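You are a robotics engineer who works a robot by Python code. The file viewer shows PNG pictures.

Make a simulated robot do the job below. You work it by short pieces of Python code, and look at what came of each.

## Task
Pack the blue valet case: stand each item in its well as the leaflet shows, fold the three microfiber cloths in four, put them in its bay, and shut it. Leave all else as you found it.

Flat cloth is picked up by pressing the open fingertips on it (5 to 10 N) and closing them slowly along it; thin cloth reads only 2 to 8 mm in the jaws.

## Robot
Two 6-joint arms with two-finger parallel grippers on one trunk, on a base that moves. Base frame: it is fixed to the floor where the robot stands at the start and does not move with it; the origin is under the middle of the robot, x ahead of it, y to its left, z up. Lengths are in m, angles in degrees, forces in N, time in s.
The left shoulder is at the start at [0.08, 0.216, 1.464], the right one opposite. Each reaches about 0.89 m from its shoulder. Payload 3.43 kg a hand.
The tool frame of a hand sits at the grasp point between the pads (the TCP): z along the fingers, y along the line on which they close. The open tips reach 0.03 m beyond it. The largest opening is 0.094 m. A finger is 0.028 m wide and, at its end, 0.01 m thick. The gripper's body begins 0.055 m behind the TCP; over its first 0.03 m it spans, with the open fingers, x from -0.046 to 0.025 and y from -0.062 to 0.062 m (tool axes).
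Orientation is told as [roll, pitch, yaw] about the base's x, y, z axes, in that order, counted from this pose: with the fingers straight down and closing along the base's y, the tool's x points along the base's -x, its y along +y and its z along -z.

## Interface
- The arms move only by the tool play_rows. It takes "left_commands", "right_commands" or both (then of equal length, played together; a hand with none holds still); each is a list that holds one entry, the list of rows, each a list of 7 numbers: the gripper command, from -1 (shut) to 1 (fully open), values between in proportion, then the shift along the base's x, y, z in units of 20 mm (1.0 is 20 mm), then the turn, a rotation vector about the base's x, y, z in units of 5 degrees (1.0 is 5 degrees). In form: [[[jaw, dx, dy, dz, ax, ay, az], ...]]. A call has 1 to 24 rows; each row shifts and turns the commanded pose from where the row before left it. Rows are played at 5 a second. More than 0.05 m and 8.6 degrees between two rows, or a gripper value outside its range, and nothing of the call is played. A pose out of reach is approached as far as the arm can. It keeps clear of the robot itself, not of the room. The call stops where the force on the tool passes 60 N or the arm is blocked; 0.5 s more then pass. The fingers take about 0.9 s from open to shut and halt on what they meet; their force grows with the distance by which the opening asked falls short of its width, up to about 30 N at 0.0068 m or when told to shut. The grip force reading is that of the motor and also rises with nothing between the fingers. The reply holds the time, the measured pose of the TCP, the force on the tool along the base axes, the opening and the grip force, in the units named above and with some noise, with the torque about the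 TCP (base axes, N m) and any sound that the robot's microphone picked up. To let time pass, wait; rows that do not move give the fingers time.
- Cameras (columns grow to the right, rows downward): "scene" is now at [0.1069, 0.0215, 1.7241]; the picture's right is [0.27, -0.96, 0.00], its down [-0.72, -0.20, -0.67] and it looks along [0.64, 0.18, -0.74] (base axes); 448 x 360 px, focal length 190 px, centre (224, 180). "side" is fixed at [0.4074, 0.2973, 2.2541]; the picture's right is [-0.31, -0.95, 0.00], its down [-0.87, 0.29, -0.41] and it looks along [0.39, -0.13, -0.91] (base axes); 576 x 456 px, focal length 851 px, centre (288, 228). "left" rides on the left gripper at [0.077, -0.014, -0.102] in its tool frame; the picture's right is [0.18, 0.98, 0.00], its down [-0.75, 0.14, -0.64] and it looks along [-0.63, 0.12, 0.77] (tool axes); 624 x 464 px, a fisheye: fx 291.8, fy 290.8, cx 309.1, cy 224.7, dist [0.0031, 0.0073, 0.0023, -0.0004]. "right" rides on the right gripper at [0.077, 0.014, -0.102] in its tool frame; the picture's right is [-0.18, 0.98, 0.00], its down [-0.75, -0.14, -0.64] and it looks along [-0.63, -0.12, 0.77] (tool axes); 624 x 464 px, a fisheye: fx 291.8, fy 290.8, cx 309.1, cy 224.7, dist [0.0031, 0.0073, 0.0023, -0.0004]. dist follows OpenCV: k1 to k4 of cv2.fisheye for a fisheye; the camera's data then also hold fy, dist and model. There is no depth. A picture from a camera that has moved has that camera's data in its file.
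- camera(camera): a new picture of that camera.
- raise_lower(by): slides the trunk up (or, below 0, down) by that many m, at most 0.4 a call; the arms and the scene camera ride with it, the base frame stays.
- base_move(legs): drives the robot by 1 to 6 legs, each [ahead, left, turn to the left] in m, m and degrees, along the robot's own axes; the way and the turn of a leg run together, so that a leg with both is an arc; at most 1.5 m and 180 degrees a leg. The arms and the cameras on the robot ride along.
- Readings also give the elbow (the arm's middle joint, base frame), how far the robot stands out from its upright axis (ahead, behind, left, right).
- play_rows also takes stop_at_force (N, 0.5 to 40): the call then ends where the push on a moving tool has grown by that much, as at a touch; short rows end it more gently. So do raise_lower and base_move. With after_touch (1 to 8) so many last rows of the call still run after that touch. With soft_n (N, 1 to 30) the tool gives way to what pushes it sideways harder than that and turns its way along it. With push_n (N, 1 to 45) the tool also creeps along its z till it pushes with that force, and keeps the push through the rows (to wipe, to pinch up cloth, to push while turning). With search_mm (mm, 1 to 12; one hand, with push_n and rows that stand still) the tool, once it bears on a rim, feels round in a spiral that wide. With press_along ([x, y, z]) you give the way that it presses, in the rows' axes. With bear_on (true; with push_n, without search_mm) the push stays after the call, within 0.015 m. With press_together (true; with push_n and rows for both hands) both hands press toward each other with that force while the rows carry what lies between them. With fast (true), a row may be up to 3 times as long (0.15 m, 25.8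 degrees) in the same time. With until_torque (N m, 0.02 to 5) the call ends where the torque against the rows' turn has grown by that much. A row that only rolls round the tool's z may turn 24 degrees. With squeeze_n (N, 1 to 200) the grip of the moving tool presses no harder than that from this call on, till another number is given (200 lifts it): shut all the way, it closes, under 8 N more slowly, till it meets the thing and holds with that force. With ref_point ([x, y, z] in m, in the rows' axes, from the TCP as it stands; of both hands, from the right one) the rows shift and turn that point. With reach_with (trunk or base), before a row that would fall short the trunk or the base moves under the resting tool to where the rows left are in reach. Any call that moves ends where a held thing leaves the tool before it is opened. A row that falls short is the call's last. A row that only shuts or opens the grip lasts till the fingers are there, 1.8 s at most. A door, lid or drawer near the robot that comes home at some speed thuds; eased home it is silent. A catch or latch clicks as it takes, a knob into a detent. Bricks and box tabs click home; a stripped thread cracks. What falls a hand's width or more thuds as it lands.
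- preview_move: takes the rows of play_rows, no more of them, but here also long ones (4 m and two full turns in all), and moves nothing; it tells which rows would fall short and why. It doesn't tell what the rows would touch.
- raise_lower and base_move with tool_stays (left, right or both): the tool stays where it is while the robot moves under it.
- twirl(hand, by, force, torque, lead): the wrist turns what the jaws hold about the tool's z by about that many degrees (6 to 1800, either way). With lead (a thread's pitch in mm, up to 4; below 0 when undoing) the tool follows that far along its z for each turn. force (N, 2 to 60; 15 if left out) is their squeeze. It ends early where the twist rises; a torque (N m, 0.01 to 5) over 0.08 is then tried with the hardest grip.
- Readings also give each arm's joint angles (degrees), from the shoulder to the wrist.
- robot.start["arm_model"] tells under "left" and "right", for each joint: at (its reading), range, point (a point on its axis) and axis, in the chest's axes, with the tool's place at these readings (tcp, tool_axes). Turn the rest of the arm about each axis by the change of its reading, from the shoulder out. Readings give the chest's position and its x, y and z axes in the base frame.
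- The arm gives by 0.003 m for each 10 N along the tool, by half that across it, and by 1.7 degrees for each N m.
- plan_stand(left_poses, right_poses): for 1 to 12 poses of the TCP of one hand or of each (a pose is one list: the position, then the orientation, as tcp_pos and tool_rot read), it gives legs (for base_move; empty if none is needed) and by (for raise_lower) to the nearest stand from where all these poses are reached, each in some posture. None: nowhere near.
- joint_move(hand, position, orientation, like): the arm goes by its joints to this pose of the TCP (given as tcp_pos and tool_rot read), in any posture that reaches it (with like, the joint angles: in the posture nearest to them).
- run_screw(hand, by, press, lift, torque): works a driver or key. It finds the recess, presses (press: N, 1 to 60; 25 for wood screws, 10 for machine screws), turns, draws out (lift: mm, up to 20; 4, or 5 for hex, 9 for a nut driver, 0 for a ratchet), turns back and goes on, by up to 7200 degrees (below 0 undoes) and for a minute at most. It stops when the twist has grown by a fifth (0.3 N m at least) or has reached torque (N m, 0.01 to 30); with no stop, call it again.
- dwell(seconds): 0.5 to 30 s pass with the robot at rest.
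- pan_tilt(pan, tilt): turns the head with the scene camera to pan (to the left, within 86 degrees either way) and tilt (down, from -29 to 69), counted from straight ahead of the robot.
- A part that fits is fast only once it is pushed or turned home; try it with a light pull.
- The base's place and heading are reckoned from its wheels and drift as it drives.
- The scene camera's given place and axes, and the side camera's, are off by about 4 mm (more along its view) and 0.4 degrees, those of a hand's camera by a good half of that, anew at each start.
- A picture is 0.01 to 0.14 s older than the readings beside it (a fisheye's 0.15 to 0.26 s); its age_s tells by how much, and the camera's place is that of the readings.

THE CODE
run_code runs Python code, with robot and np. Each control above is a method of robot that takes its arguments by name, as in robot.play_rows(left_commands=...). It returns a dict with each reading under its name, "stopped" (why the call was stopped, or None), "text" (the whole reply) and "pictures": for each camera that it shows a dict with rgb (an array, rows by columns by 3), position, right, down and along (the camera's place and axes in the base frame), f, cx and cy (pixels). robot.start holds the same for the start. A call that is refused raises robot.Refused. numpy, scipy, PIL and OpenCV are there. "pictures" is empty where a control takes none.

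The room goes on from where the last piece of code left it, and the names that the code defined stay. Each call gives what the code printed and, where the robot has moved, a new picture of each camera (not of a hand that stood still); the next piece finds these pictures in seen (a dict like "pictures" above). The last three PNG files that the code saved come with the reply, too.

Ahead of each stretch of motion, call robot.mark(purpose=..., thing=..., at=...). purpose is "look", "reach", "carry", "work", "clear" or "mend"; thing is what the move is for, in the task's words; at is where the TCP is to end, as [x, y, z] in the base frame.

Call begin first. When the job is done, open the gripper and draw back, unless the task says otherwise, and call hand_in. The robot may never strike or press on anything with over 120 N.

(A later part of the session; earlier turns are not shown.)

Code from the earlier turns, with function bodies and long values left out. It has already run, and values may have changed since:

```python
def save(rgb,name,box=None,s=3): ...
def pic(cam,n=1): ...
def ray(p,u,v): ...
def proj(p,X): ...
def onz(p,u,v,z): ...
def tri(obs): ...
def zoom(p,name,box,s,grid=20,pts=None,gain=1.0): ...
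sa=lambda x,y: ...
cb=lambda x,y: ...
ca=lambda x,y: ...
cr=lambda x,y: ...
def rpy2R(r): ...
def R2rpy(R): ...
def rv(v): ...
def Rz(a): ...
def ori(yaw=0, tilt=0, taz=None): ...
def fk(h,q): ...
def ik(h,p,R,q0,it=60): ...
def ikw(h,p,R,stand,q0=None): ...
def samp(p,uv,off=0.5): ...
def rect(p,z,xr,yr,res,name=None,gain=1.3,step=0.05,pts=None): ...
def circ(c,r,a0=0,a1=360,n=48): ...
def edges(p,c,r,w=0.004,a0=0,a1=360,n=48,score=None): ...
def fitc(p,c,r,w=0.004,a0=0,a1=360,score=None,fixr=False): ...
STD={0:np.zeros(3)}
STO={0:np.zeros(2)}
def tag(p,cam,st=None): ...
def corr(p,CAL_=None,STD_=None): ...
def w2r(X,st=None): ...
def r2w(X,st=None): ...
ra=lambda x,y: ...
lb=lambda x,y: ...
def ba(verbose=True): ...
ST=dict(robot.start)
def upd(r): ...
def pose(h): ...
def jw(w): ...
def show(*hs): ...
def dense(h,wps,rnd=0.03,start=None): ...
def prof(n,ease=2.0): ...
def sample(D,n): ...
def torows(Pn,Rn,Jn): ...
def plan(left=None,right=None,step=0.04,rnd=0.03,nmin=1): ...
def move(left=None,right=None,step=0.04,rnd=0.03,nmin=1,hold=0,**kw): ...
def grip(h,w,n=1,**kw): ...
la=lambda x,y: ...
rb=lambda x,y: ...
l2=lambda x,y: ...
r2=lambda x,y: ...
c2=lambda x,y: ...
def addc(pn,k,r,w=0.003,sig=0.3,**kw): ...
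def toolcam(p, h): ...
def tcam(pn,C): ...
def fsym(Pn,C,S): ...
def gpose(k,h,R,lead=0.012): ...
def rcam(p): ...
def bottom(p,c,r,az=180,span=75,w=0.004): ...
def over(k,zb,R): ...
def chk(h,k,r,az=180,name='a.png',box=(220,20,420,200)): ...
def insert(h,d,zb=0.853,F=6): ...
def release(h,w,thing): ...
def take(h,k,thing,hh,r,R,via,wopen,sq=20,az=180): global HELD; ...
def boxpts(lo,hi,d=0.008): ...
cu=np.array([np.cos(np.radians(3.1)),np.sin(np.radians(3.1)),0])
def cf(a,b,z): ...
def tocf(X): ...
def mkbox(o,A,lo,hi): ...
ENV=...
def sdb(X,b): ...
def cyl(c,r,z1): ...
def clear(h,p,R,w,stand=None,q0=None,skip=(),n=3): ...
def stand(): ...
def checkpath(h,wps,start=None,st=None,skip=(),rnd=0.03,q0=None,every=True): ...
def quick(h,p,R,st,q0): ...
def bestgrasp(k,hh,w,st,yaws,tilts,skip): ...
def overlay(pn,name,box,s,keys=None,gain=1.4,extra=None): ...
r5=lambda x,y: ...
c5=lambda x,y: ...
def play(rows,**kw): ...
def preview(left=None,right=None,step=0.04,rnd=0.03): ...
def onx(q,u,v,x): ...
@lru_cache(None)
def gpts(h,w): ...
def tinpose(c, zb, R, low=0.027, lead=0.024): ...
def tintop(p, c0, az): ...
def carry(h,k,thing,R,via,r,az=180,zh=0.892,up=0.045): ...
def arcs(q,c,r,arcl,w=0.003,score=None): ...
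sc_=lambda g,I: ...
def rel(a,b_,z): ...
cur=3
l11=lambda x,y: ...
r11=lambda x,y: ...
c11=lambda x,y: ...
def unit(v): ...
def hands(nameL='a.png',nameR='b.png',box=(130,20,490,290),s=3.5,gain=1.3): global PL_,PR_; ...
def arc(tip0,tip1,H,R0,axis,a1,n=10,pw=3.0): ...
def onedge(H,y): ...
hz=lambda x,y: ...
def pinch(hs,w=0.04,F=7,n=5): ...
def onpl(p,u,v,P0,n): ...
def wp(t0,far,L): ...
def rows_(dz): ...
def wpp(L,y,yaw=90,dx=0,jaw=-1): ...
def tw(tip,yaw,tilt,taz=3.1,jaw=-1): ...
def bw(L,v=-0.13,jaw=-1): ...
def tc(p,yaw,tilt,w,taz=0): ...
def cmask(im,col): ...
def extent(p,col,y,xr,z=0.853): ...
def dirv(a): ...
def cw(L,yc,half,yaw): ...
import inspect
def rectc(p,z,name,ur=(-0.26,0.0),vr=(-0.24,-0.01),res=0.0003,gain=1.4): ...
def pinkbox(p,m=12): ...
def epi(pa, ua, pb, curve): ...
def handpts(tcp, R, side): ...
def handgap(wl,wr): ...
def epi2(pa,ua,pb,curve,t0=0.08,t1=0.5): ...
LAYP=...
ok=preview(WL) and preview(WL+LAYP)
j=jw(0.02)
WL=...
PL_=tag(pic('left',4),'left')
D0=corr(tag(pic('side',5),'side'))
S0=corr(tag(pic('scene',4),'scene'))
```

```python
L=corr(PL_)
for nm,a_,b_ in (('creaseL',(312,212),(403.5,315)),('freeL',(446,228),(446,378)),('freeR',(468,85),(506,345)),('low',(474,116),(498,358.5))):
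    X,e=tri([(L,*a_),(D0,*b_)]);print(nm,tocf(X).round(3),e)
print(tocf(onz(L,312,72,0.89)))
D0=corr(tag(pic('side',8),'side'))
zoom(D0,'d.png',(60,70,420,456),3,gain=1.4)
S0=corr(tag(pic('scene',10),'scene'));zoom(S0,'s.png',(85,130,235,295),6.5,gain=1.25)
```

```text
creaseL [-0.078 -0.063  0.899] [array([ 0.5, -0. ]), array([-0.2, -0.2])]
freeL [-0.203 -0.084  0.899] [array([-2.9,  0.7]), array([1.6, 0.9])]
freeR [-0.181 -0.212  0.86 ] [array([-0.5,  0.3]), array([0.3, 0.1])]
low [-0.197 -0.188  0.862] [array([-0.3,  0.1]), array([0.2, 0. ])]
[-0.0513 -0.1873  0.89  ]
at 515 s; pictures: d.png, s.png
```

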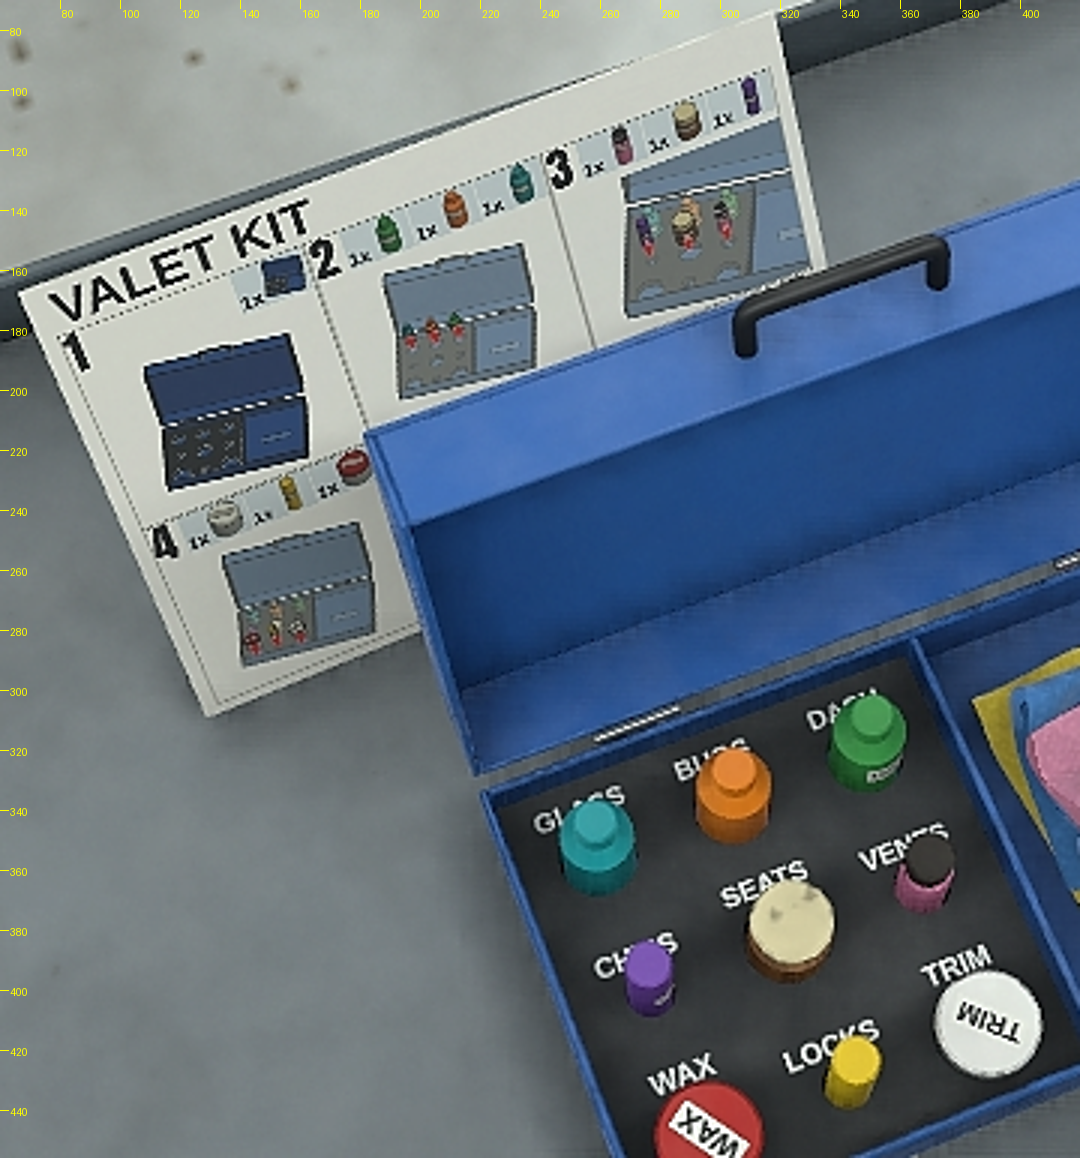

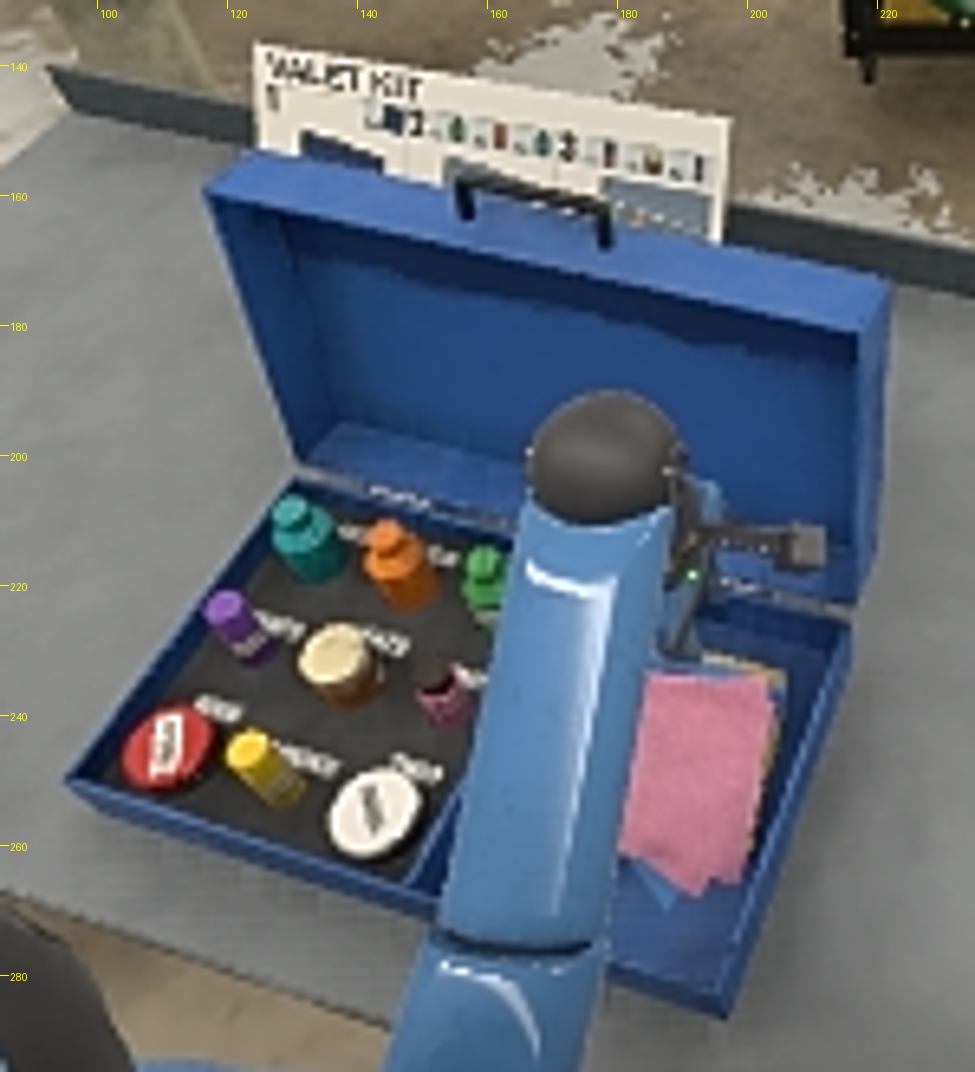

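```python
zoom(D0,'d.png',(290,135,390,200),11,gain=1.5)
zoom(S0,'s.png',(148,148,190,175),24,gain=1.4)
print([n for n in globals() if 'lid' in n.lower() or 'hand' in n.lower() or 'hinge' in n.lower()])
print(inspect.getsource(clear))
```

```text
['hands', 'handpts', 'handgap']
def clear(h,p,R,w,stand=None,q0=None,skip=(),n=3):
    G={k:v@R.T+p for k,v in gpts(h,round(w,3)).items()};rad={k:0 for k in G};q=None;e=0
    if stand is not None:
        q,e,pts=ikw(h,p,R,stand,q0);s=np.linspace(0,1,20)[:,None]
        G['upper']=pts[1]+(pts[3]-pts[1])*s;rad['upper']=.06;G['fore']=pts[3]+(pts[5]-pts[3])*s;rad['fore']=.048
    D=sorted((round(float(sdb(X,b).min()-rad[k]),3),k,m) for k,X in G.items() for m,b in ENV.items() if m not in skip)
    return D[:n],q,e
at 515 s; pictures: d.png, s.png
```

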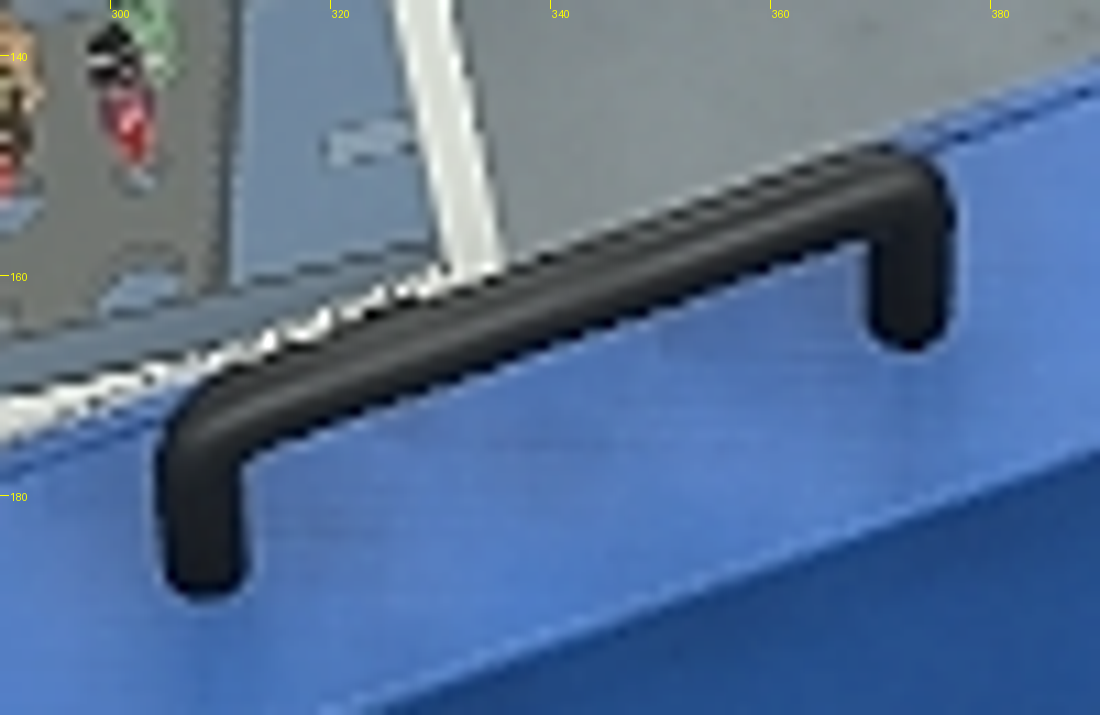

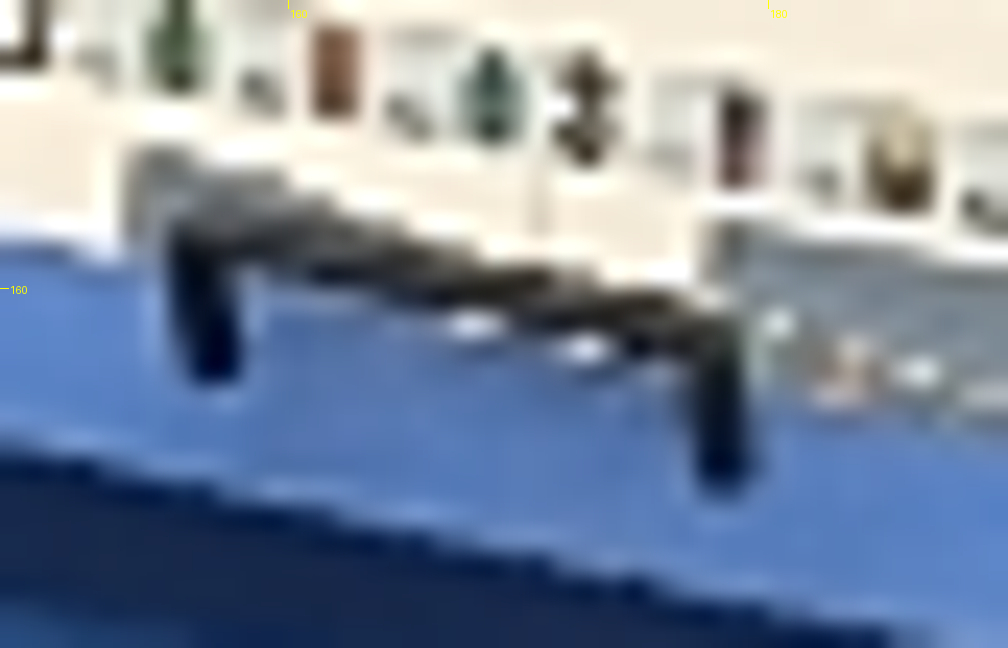

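```python
for nm,a_,b_ in (('barL',(308,173.5),(156,157.8)),('barR',(373,151),(177.8,161.9)),('footL',(308.7,186.3),(157,162.8)),('footR',(372.4,163.8),(178,167.6)),
                 ('rimL',(197,244.7),(116.3,159)),('topL',(181,213.5),(123.5,153)),('rimR',(493.5,138),(217,181)),('topR',(477,112),(222,173.5))):
    X,e=tri([(D0,*a_),(S0,*b_)]);print(nm,tocf(X).round(4),e)
print(ENV.keys());print(ENV['lid'])
PAT=[tw(cf(-0.125,-0.10,0.925),93.1,3,3.1,jw(0.03)),tw(cf(-0.14,-0.092,0.905),93.1,0,3.1,jw(0.03)),tw(cf(-0.14,-0.092,0.877),93.1,0,3.1,jw(0.03))]
preview(PAT);checkpath('left',PAT,skip=('table',))
```

```text
barL [0.086  0.0494 1.1923] [array([-0. ,  0.2]), array([ 0. , -0.1])]
barR [ 0.0863 -0.0506  1.193 ] [array([ 0. , -0.4]), array([-0.1,  0.1])]
footL [0.0803 0.0499 1.167 ] [array([ 0., -1.]), array([-0.2,  0.3])]
footR [ 0.0799 -0.0495  1.1662] [array([ 0. , -0.3]), array([-0.1,  0.1])]
rimL [0.0499 0.2288 1.1717] [array([-0. , -0.3]), array([-0.1,  0.1])]
topL [0.1052 0.2347 1.1625] [array([0. , 1.3]), array([ 0.3, -0.3])]
rimR [ 0.0522 -0.2308  1.1683] [array([-0.1,  0.4]), array([ 0.1, -0.1])]
topR [ 0.1075 -0.2343  1.1564] [array([ 0. , -0.2]), array([-0. ,  0.1])]
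dict_keys(['table', 'wallL', 'wallR', 'wallF', 'wallB', 'div', 'foam', 'lid', 'handle', 'leaf', 'leafstand', 'rail', 'iGLASS', 'iBUGS', 'iDASH', 'iCHIPS', 'iSEATS', 'iVENTS', 'iTRIM', 'iWAX', 'iLOCKS'])
(array([0.8526, 0.0422, 0.91  ]), array([[ 0.1476, -0.0541,  0.9876],
       [ 0.008 ,  0.9985,  0.0535],
       [ 0.989 ,  0.    , -0.1478]]), array([ 0.   , -0.235,  0.   ]), array([0.26 , 0.235, 0.06 ]))
every row is in reach
n 7 max ik err 0.0002 end q [ 19.  -4.   0. 103.  -0. -99.  71.] max|q6| 108.0 max dq 4.0
   ((0.055, 'fing', 'div'), 6, array([ 0.706, -0.057,  0.915]), array([  19.,   -4.,    0.,  105.,   -0., -100.,   71.]), np.float64(0.0))
   ((0.07, 'fing', 'lid'), 0, array([ 0.774, -0.112,  1.014]), array([   7.,    1.,    0.,  116.,    1., -108.,   83.]), np.float64(0.0))
   ((0.083, 'fing', 'wallB'), 2, array([ 0.753, -0.094,  0.992]), array([  11.,   -1.,    0.,  115.,    1., -107.,   79.]), np.float64(0.0))
at 515 s; pictures: scene, side
```

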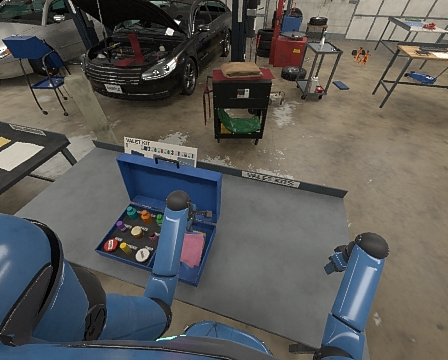

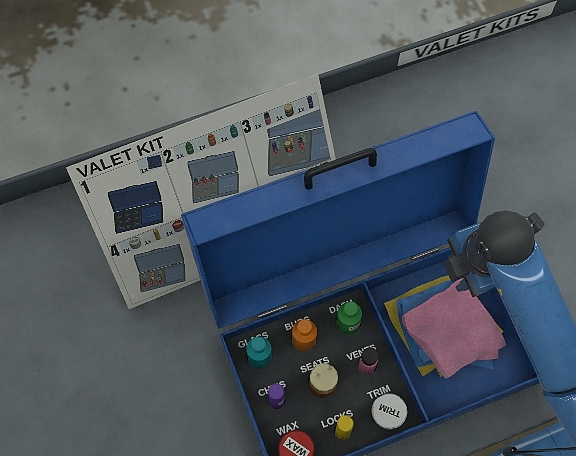

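```python
robot.mark(purpose='work',thing='microfiber cloths in the bay',at=list(PAT[-1][0]))
move(PAT[:2],step=0.025,rnd=0.012)
r=move(PAT[2:],step=0.007,stop_at_force=7,hold=2);show('left')
UP=[tw(cf(-0.14,-0.092,0.925),93.1,2,3.1,jw(0.03)),tw(cf(-0.09,-0.095,1.0),93.1,16,3.1,jw(0.03))]
robot.mark(purpose='reach',thing='handle of the case lid',at=list(cf(0.08,0,1.21)))
move(UP,step=0.025,rnd=0.015);show('left')
PL_=tag(pic('left',4),'left');zoom(PL_,'a.png',(200,0,580,260),2.8,gain=1.3)
D0=corr(tag(pic('side',5),'side'));zoom(D0,'d.png',(360,230,576,440),4.5,gain=1.4)
```

```text
t 518.2 stopped None base [0.3323, -0.4003, 3.5] chest [0.3339, -0.4008, 1.4628]
  left [0.7047, -0.0575, 0.9081] [0.1, 0.1, 92.9] F [2.6, -0.5, 2.9] T [0.26, 0.5, 0.22] w 0.0302 0.0 q [18.8, -4.4, 0.0, 103.7, 0.1, -99.4, 70.7]
t 520.1 stopped None base [0.3323, -0.4003, 3.5] chest [0.3343, -0.4006, 1.4628]
  left [0.7483, -0.0583, 1.028] [-16.0, 0.0, 93.3] F [2.5, 0.2, -1.8] T [0.01, 0.57, -0.01] w 0.0302 0.0 q [18.9, -2.6, 0.0, 122.5, 5.3, -104.7, 73.0]
at 520 s; pictures: scene, left, side, a.png, d.png
```

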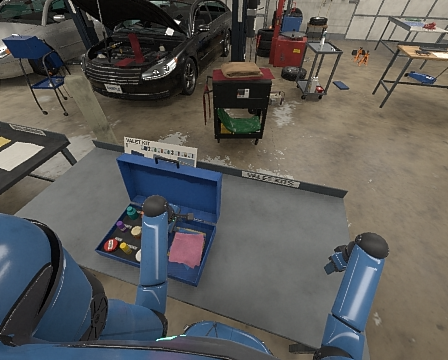

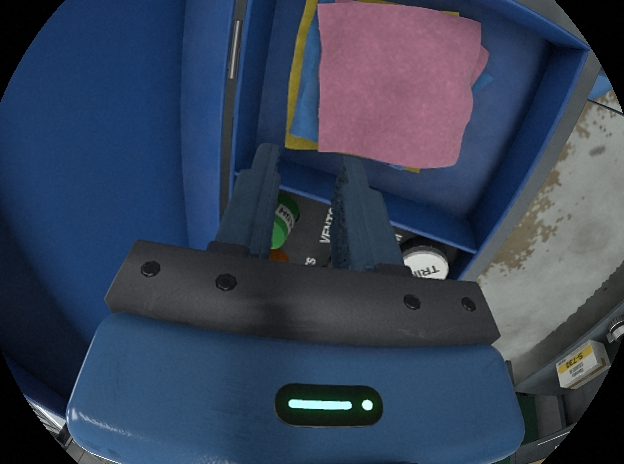

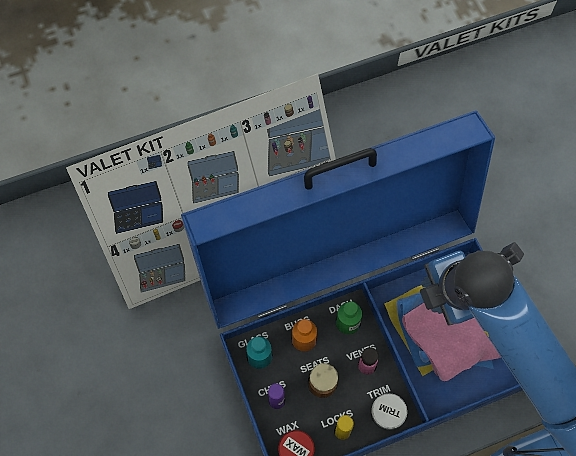

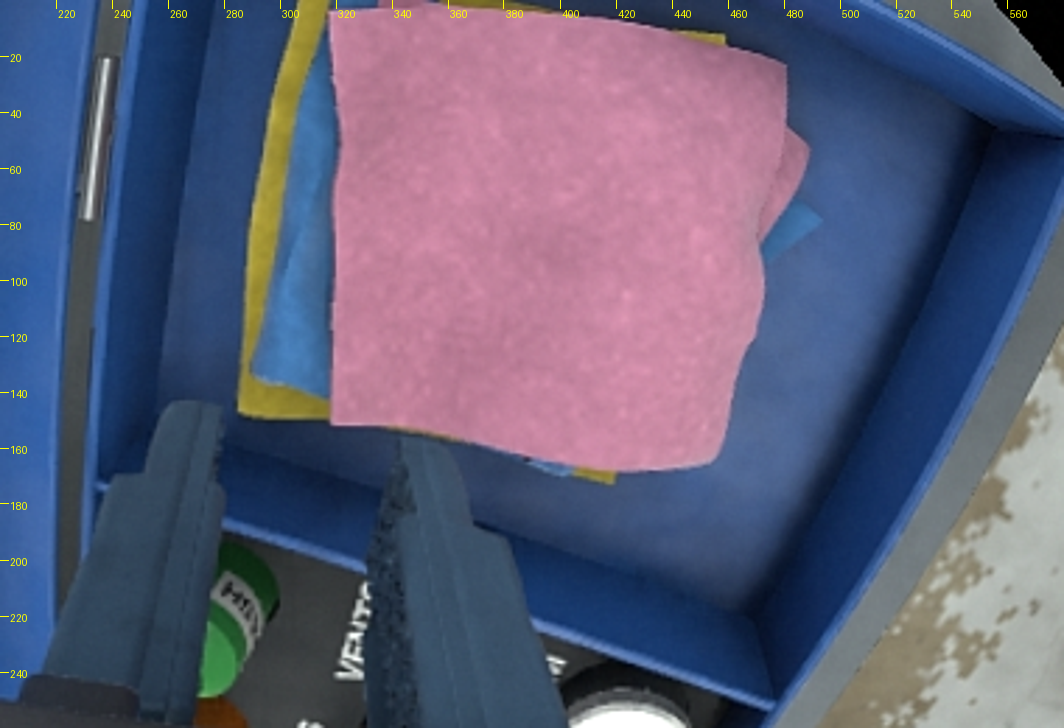

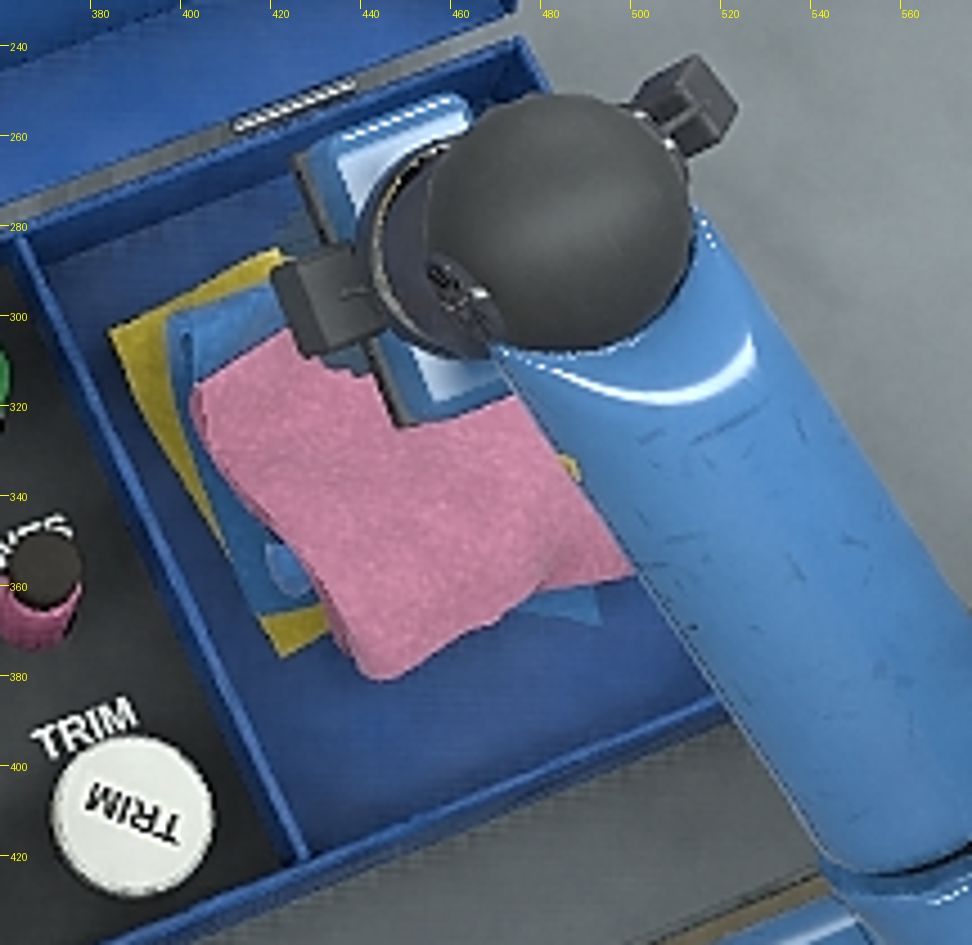

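```python
L=corr(PL_)
for a_,b_ in (((237.8,20),(438.5,249)),((231.5,78.5),(412,258.7))):
    X,e=tri([(L,*a_),(D0,*b_)]);print(tocf(X).round(4),e)
HG=np.array([0.006,0.9094]);BAR=np.array([0.086,1.1927])
rad=np.linalg.norm(BAR-HG);a0=np.degrees(np.arctan2(*(BAR-HG)[::-1]));print(rad,a0)
def barwp(u,z,tilt,side=0,v=-0.005,jaw=-1,depth=0.012):
    R=rv(cu*np.radians(side))@ori(93.1,tilt,3.1)
    return (cf(u,v,z)-R[:,2]*(0.03-depth),R,jaw)
def arc(phis,tl,jaw=-1,side=0):
    return [barwp(HG[0]+rad*np.cos(np.radians(a0+p)),HG[1]+rad*np.sin(np.radians(a0+p)),tl(p),side,jaw=jaw) for p in phis]
tl=lambda p:np.interp(p,[0,30,50,70,85,100],[24,33,34,27,19,13])
j=jw(0.034)
APP=[tw(cf(-0.05,-0.06,1.09),93.1,27,3.1,j),tw(cf(-0.015,-0.025,1.18),93.1,35,3.1,j),tw(cf(0.03,-0.008,1.232),93.1,31,3.1,j),barwp(0.071,1.228,25,jaw=j)]
GR=[barwp(*BAR,24,jaw=j)]
ARC=arc(np.arange(10,101,10),tl)
preview(APP+GR);q=checkpath('left',APP,skip=('table',))
print(clear('left',*GR[0][:2],0.034,stand(),q,skip=('handle',)))
preview(APP+GR+ARC,rnd=0.01)
for w in ARC:
    d,q,e=clear('left',w[0],w[1],0.012,stand(),q,skip=('handle','lid'),n=1);print(w[0].round(3),q.round(0),round(e,4),d)
```

```text
[ 0.0043 -0.1648  0.9125] [array([0.8, 0.6]), array([ 0.1, -0.5])]
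[ 0.0044 -0.1149  0.9123] [array([0.5, 0.2]), array([ 0. , -0.2])]
0.2943788205696871 74.23105454436512
left hand would fall short: row 7, 8 (row 7: joint 5 at its end (1 is at the shoulder); short by 0.03 m and 2.0 degrees; another posture of the arm reaches the last pose; with reach_with the robot looks for a place from which the rows are in reach)
n 16 max ik err 0.0417 end q [  24.   38.    0.  106.   12. -115.   74.] max|q6| 115.0 max dq 6.0
   ((0.024, 'fing', 'handle'), 16, array([0.904, 0.041, 1.244]), array([  24.,   38.,    0.,  106.,   12., -115.,   74.]), np.float64(0.0304))
   ((0.051, 'fing', 'lid'), 9, array([0.806, 0.01 , 1.192]), array([  29.,   15.,    0.,  130.,   17., -114.,   72.]), np.float64(0.0))
([(0.005, 'fing', 'lid'), (0.082, 'body', 'lid'), (0.123, 'cam', 'lid')], array([  23.1467,   36.0218,    0.    ,  100.4268,   10.2341, -113.91  ,   72.4684]), np.float64(1.740448936117167e-05))
left hand would fall short: row 7, 8, 17, 18, 19, 20, 21, 22, 23, 24 (row 7: joint 5 at its end (1 is at the shoulder); short by 0.036 m and 2.0 degrees; no clear posture reaches the last pose from here; it does with the base -0.1 m ahead and 0.0 to the left; it does with the tool turned by [-15.0, -1.0, -3.0] degrees about the base axes; with reach_with the robot looks for a place from which the rows are in reach)
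[0.868 0.039 1.218] [  26.   30.    0.  113.   13. -115.   72.] 0.0206 [(0.199, 'upper', 'wallF')]
[0.816 0.036 1.219] [  31.   24.    0.  124.   17. -115.   72.] 0.036 [(0.181, 'upper', 'wallF')]
[0.765 0.033 1.21 ] [  36.   16.    0.  134.   22. -115.   70.] 0.0349 [(0.172, 'upper', 'wallF')]
[0.716 0.03  1.193] [  42.    9.    0.  140.   26. -115.   66.] 0.0337 [(0.178, 'upper', 'wallF')]
[0.671 0.028 1.168] [  49.    1.    0.  143.   29. -115.   60.] 0.0156 [(0.194, 'fing', 'iVENTS')]
[0.633 0.026 1.136] [  54.   -5.    0.  144.   28. -115.   53.] 0.0114 [(0.172, 'fing', 'iVENTS')]
[0.6   0.024 1.098] [  58.  -11.    0.  142.   25. -114.   45.] 0.0 [(0.142, 'fing', 'iLOCKS')]
[0.575 0.023 1.054] [  60.  -16.    0.  138.   20. -110.   39.] 0.0 [(0.111, 'fing', 'div')]
[0.559 0.022 1.007] [  60.  -19.    0.  133.   15. -105.   35.] 0.0 [(0.07, 'fing', 'div')]
[0.55  0.021 0.957] [ 59. -20.   0. 125.  11. -98.  33.] 0.0 [(0.024, 'fing', 'div')]
at 520 s; pictures: scene, side
```

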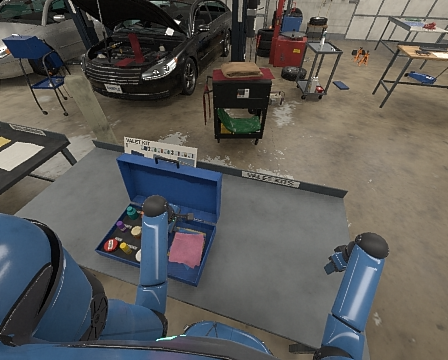

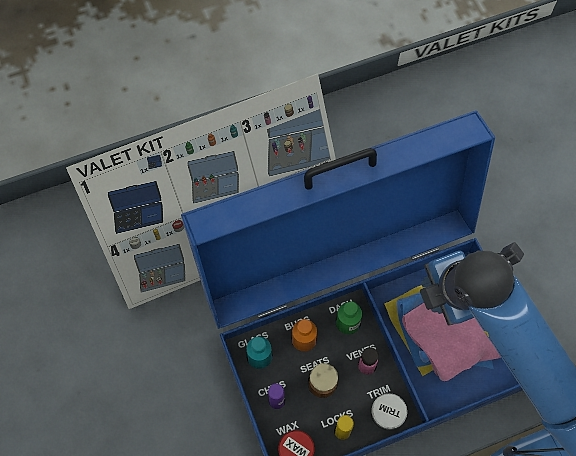

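```python
HG=np.array([0.0045,0.911]);rad=np.linalg.norm(BAR-HG);a0=np.degrees(np.arctan2(*(BAR-HG)[::-1]))
def pv(wps):
    P,R=pose('left');rows=[]
    for p,Rn,jv in wps:
        from scipy.spatial.transform import Rotation as Ro
        rows.append([jv]+list((p-P)/0.02)+list(np.degrees(Ro.from_matrix(Rn@R.T).as_rotvec())/5));P,R=p,Rn
    print(robot.preview_move(left_commands=[[[float(x) for x in r] for r in rows]])['text'][:420])
for side,prof in ((0,[30,42,42,30,15,3]),(15,[28,38,38,28,15,5]),(-10,[32,44,42,30,15,5])):
    tl=lambda p:np.interp(p,[0,30,50,70,85,100],prof)
    W=[barwp(-0.03,1.17,38,side,jaw=j),barwp(0.06,1.225,35,side,jaw=j)]+arc(np.arange(0,101,10),tl,side=side)
    print(side);pv(W)
print(STD,STO,cur)
```

```text
0
left hand would fall short: row 10, 11, 12, 13 (row 10: the arm would meet the robot's body; short by 0.003 m and 0.0 degrees; no clear posture reaches the last pose from here; it does with the base -0.071 m ahead and 0.071 to the left; it does with the tool turned by [-20.0, -22.0, -1.0] degrees about the base axes; with reach_with the robot looks for a place from which the rows are in reach)
15
left hand would fall short: row 8, 9, 10, 11, 12, 13 (row 8: joint 3 at its end (1 is at the shoulder); short by 0.039 m and 0.0 degrees; no clear posture reaches the last pose from here; it does with the base 0.0 m ahead and 0.1 to the left; it does with the tool turned by [20.0, 21.0, 7.0] degrees about the base axes; with reach_with the robot looks for a place from which the rows are in reach)
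-10
left hand would fall short: row 9, 10, 11, 12, 13 (row 9: joint 5 at its end (1 is at the shoulder); short by 0.023 m and 3.0 degrees; another posture of the arm reaches the last pose; with reach_with the robot looks for a place from which the rows are in reach)
{0: array([0., 0., 0.]), 1: array([ 0.0005, -0.    ,  0.0004]), 2: array([-0.0007, -0.0015, -0.0107]), 3: array([-0.0013, -0.0018,  0.0003])} {0: array([0., 0.]), 1: array([0.3345, 0.1288]), 2: array([ 0.3911, -0.3165]), 3: array([ 0.3324, -0.4002])} 3
at 520 s; pictures: scene, side
```

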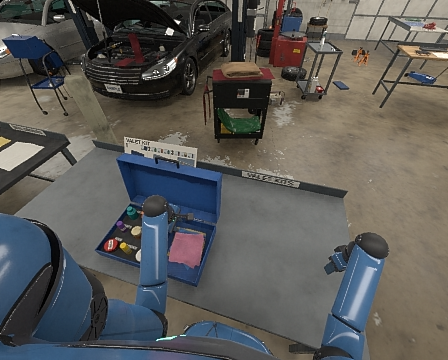

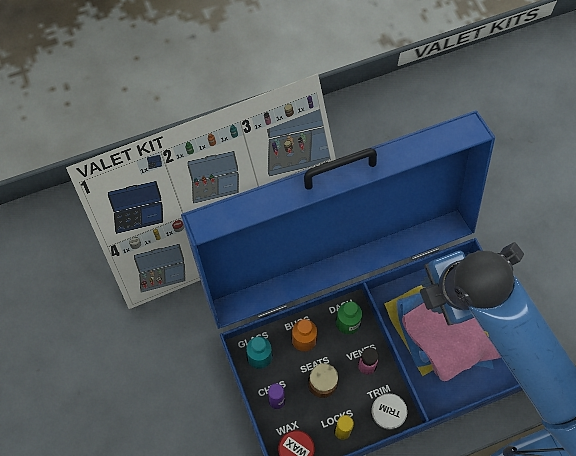

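```python
hd=np.radians(3.5);fw=np.array([np.cos(hd),np.sin(hd),0]);lf=np.array([-np.sin(hd),np.cos(hd),0])
for back,left,prof in ((0.15,0.22,[36,42,42,38,33,30]),(0.18,0.22,[38,42,42,40,38,36]),(0.12,0.25,[34,42,42,36,28,22])):
    tl=lambda p:np.interp(p,[0,30,50,70,85,100],prof)
    sh=back*fw-left*lf
    W=[barwp(-0.06,1.17,40,jaw=j),barwp(0.055,1.225,38,jaw=j)]+arc(np.arange(0,101,10),tl)
    W=[(w[0]+sh,w[1],w[2]) for w in W]
    print(back,left);pv(W)
    q=ST['left_joint angles'];out=[]
    for w in W:
        d,q,e=clear('left',w[0],w[1],0.012,stand(),q,n=1);out.append(q.round(0))
    print(out[2],out[7],out[-1])
```

```text
0.15 0.22
every row is in reach
[ -3.  43.   0.  81.  -1. -88.  92.] [ -5.   4.   0. 135.  -3. -97.  93.] [ -7. -24.   0. 124.  -3. -70.  97.]
0.18 0.22
every row is in reach
[ -3.  47.   0.  73.  -1. -82.  92.] [ -5.   8.   0. 130.  -3. -96.  93.] [ -7. -22.   0. 120.  -4. -63.  97.]
0.12 0.25
every row is in reach
[ -6.  41.   0.  87.  -3. -94.  95.] [-12.   0.   0. 140.  -8. -98.  97.] [-15. -23.   0. 126.  -6. -82. 105.]
at 520 s; pictures: scene, side
```

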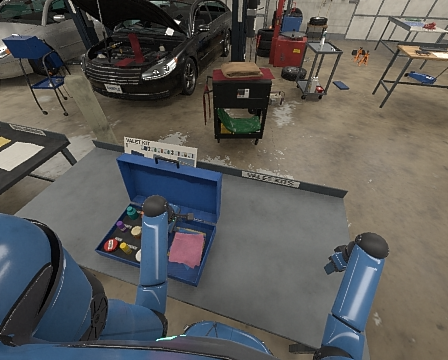

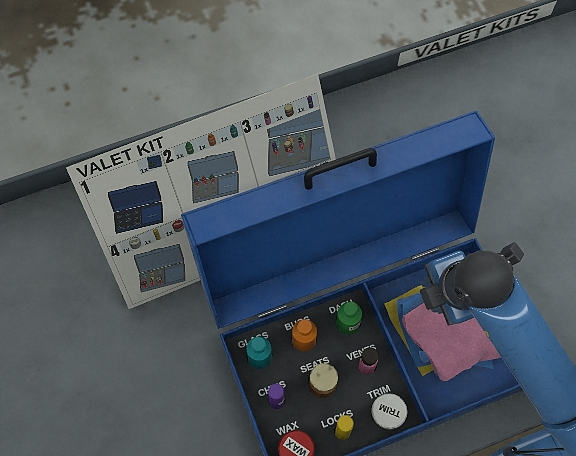

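```python
robot.mark(purpose='reach',thing='handle of the case lid',at=list(cf(0.08,0,1.21)))
r=upd(robot.base_move(legs=[[-0.15,0.20,0]]));show()
cur=4;STO[4]=np.array(ST['robot x, y, heading'][:2]);STD[4]=STD[3].copy()
S0=corr(tag(pic('scene',10),'scene'));D0=corr(tag(pic('side',4),'side'))
pts=np.array([cf(0.086,0.05,1.1927),cf(0.086,-0.05,1.1927),cf(0.08,0.05,1.1666),cf(0.08,-0.05,1.1666),cf(0.051,0.234,1.17),cf(0.051,-0.234,1.17),cf(0,-0.234,0.9094),cf(-0.257,-0.234,0.9094),cf(0,0.234,0.9094)])
uv=proj(S0,pts);print(uv.round(1))
zoom(S0,'s.png',(int(uv[:,0].min()-15),int(uv[:,1].min()-15),int(uv[:,0].max()+15),int(uv[:,1].max()+15)),7,pts=uv,gain=1.25)
```

```text
t 522.5 stopped None base [0.1728, -0.2016, 3.5] chest [0.1753, -0.2046, 1.4628]
  left [0.5893, 0.1378, 1.0278] [-15.9, -0.1, 93.2] F [3.0, -1.7, 0.3] T [0.24, 0.73, 0.17] w 0.0302 0.0 q [18.9, -2.7, 0.0, 122.5, 5.3, -104.6, 73.0]
  right [0.6398, -0.4902, 0.9891] [1.5, -2.4, 29.7] F [-0.7, -1.4, -0.4] T [0.2, -0.04, 0.1] w 0.039 0.2 q [16.2, 5.3, 0.0, 107.6, 2.9, -112.0, -41.6]
[[212.9 145.1]
 [234.3 148.9]
 [212.7 150.4]
 [233.8 154.3]
 [173.3 146.8]
 [274.5 165.7]
 [263.4 210.1]
 [254.7 260.1]
 [178.5 190.3]]
at 522 s; pictures: scene, right, left, side, s.png
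```

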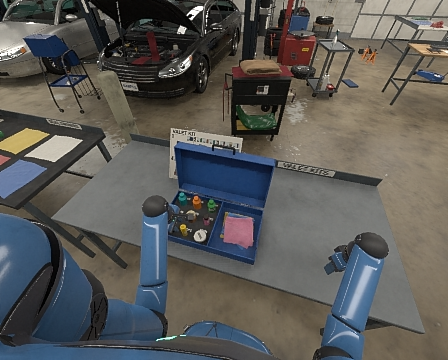

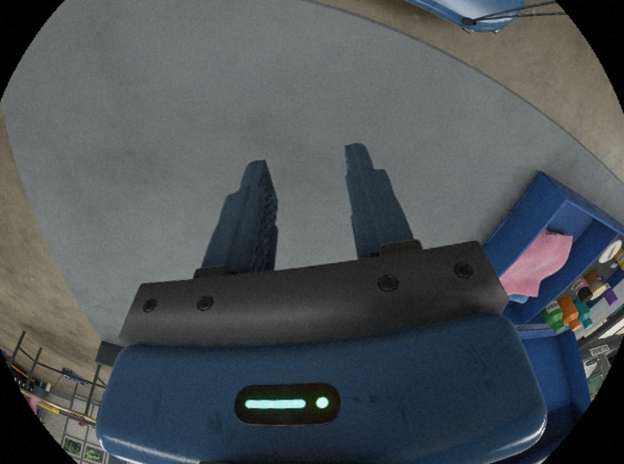

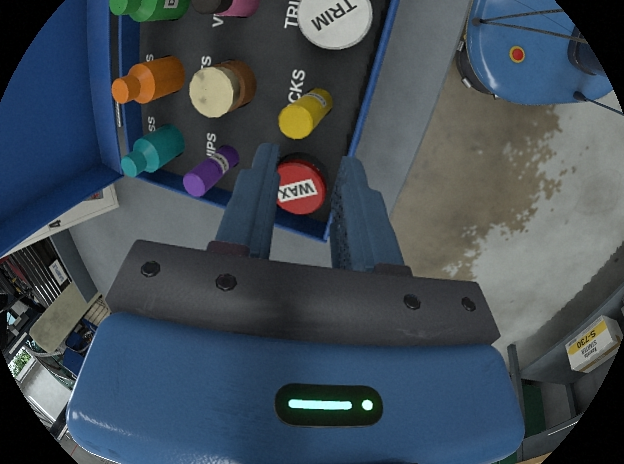

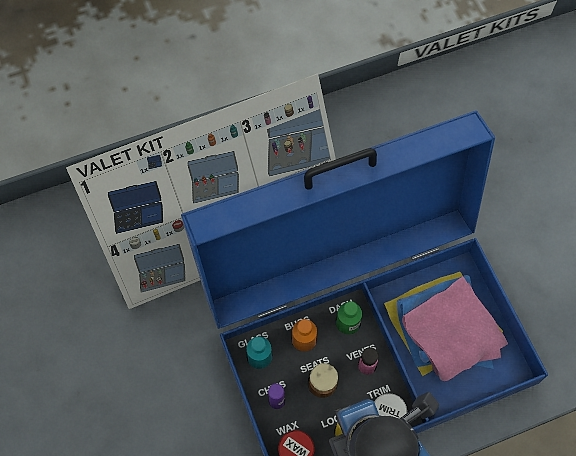

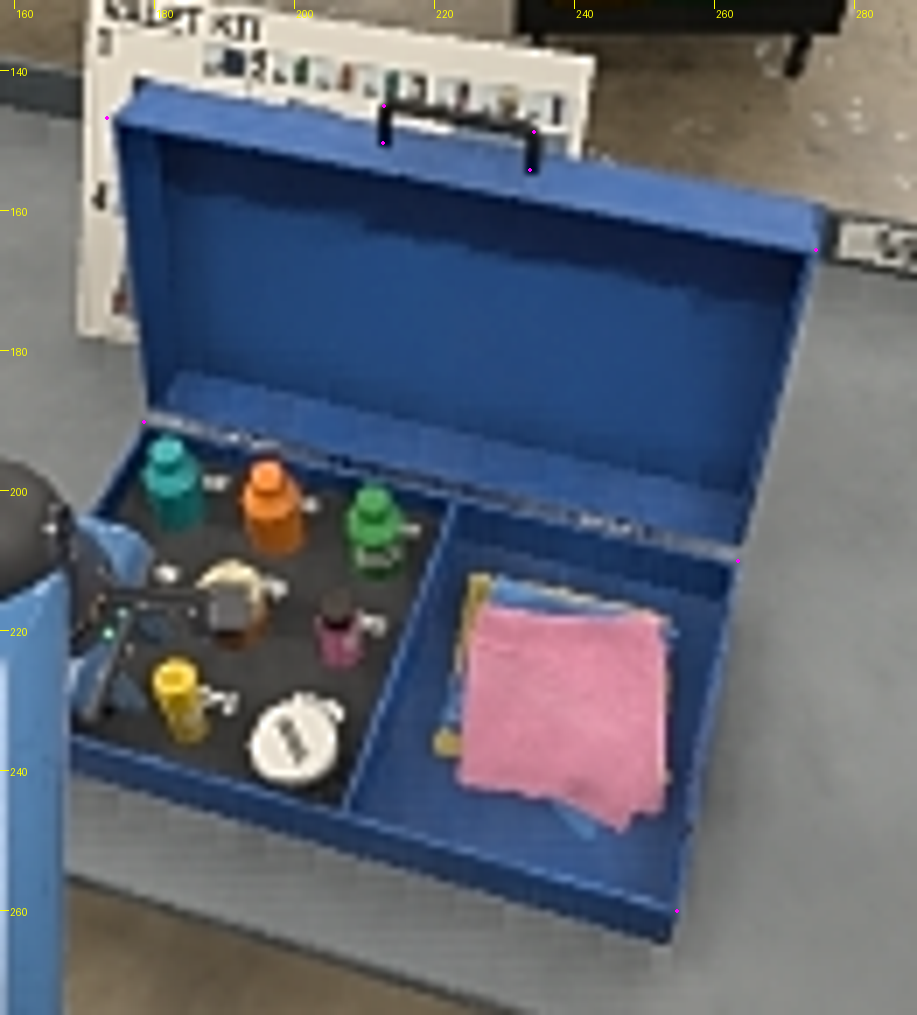

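```python
def barwp(u,z,tilt,side=0,v=-0.003,jaw=-1,depth=0.011):
    R=rv(cu*np.radians(side))@ori(93.1,tilt,3.1)
    return (cf(u,v,z)+OFF-R[:,2]*(0.03-depth),R,jaw)
OFF=np.array([0.0013,0.0018,0])
j=jw(0.026)
PRE=barwp(BAR[0]-0.035*np.sin(np.radians(26)),BAR[1]+0.035*np.cos(np.radians(26)),27,jaw=j)
APP=[tw(cf(-0.16,0.065,1.10),93.1,27,3.1,j),tw(cf(-0.04,0.02,1.205),93.1,33,3.1,j),tw(cf(0.035,0.0,1.228),93.1,30,3.1,j),PRE]
tl=lambda p:np.interp(p,[0,30,50,70,85,100],[26,37,42,40,36,33])
checkpath('left',APP,skip=('table',))
if preview(APP) and preview(APP+arc(np.arange(0,101,10),tl),rnd=0.01):
    move(APP,step=0.03);show('left')
    PL_=tag(pic('left',4),'left');L=corr(PL_);D0=corr(tag(pic('side',4),'side'))
    uv=proj(L,np.array([cf(BAR[0],v,BAR[1]) for v in np.linspace(-0.05,0.05,11)]+[cf(0.08,0.05,1.1666),cf(0.08,-0.05,1.1666)]))
    zoom(PL_,'a.png',(200,0,440,290),4,pts=uv,gain=1.5)
```

```text
Traceback (most recent call last):
  File "code207", line 9, in <module>
    checkpath('left',APP,skip=('table',))
    ~~~~~~~~~^^^^^^^^^^^^^^^^^^^^^^^^^^^^
  File "code25", line 12, in checkpath
    D=dense(h,wps,rnd,start);n=max(int(D[0][-1]/0.02),3);Pn,Rn,Jn=sample(D,n);st=st or stand();q=ST[h+'_joint angles'] if q0 is None else q0;out=[]
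                                                                  ~~~~~~^^^^^
  File "code12", line 35, in sample
    t,Pp,SL,J=D;u=np.clip(prof(n)*t[-1],0,SL.times[-1])
                          ~~~~^^^
TypeError: 'list' object is not callable
at 522 s; pictures: none, as the robot has not moved
```

```python
import linecache,ast
src=''.join(linecache.getlines('code12'));i=src.find('def prof');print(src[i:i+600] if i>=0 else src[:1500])
# also check that no other helper function was overwritten
for k in sorted(k for k in linecache.cache if k.startswith('code')):
    try: t=ast.parse(''.join(linecache.getlines(k)))
    except Exception: continue
    for n in t.body:
        if isinstance(n,ast.FunctionDef) and not callable(globals().get(n.name)): print('overwritten',k,n.name)
```

```text
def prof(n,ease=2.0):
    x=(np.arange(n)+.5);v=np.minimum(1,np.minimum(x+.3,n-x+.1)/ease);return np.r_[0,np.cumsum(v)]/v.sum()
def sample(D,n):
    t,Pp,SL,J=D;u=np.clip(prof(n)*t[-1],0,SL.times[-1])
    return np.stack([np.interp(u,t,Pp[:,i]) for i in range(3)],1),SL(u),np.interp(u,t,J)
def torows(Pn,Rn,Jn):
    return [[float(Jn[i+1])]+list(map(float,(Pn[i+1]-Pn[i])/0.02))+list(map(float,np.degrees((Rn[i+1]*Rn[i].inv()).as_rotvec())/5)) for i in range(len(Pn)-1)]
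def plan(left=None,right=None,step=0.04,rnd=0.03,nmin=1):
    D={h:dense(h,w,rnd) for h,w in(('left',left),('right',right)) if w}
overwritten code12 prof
at 522 s; pictures: none, as the robot has not moved
```

```python
def prof(n,ease=2.0):
    x=(np.arange(n)+.5);v=np.minimum(1,np.minimum(x+.3,n-x+.1)/ease);return np.r_[0,np.cumsum(v)]/v.sum()
checkpath('left',APP,skip=('table',))
if preview(APP) and preview(APP+arc(np.arange(0,101,10),tl),rnd=0.01):
    move(APP,step=0.03);show('left')
    PL_=tag(pic('left',4),'left');L=corr(PL_);D0=corr(tag(pic('side',4),'side'))
    uv=proj(L,np.array([cf(BAR[0],v,BAR[1]) for v in np.linspace(-0.05,0.05,11)]+[cf(0.08,0.05,1.1666),cf(0.08,-0.05,1.1666)]))
    zoom(PL_,'a.png',(200,0,440,290),4,pts=uv,gain=1.5)
```

```text
n 21 max ik err 0.0002 end q [  -1.   49.    0.   79.   -0. -102.   91.] max|q6| 111.0 max dq 6.0
   ((0.02, 'fing', 'handle'), 21, array([0.904, 0.044, 1.241]), array([  -1.,   49.,    0.,   79.,   -0., -102.,   91.]), np.float64(0.0002))
   ((0.051, 'fing', 'iLOCKS'), 0, array([0.589, 0.138, 1.028]), array([  19.,   -3.,    0.,  122.,    5., -105.,   73.]), np.float64(0.0))
   ((0.071, 'fing', 'lid'), 16, array([0.82 , 0.052, 1.241]), array([   0.,   36.,    0.,  105.,    0., -110.,   90.]), np.float64(0.0))
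every row is in reach
every row is in reach
t 526.1 stopped None base [0.1726, -0.2014, 3.5] chest [0.1735, -0.2027, 1.4628]
  left [0.9027, 0.0456, 1.2417] [-26.9, 0.0, 93.1] F [0.7, -1.5, 0.4] T [0.31, 0.08, 0.2] w 0.0272 0.1 q [-0.9, 49.3, 0.0, 79.5, -0.3, -101.9, 90.6]
at 526 s; pictures: scene, left, side, a.png
```

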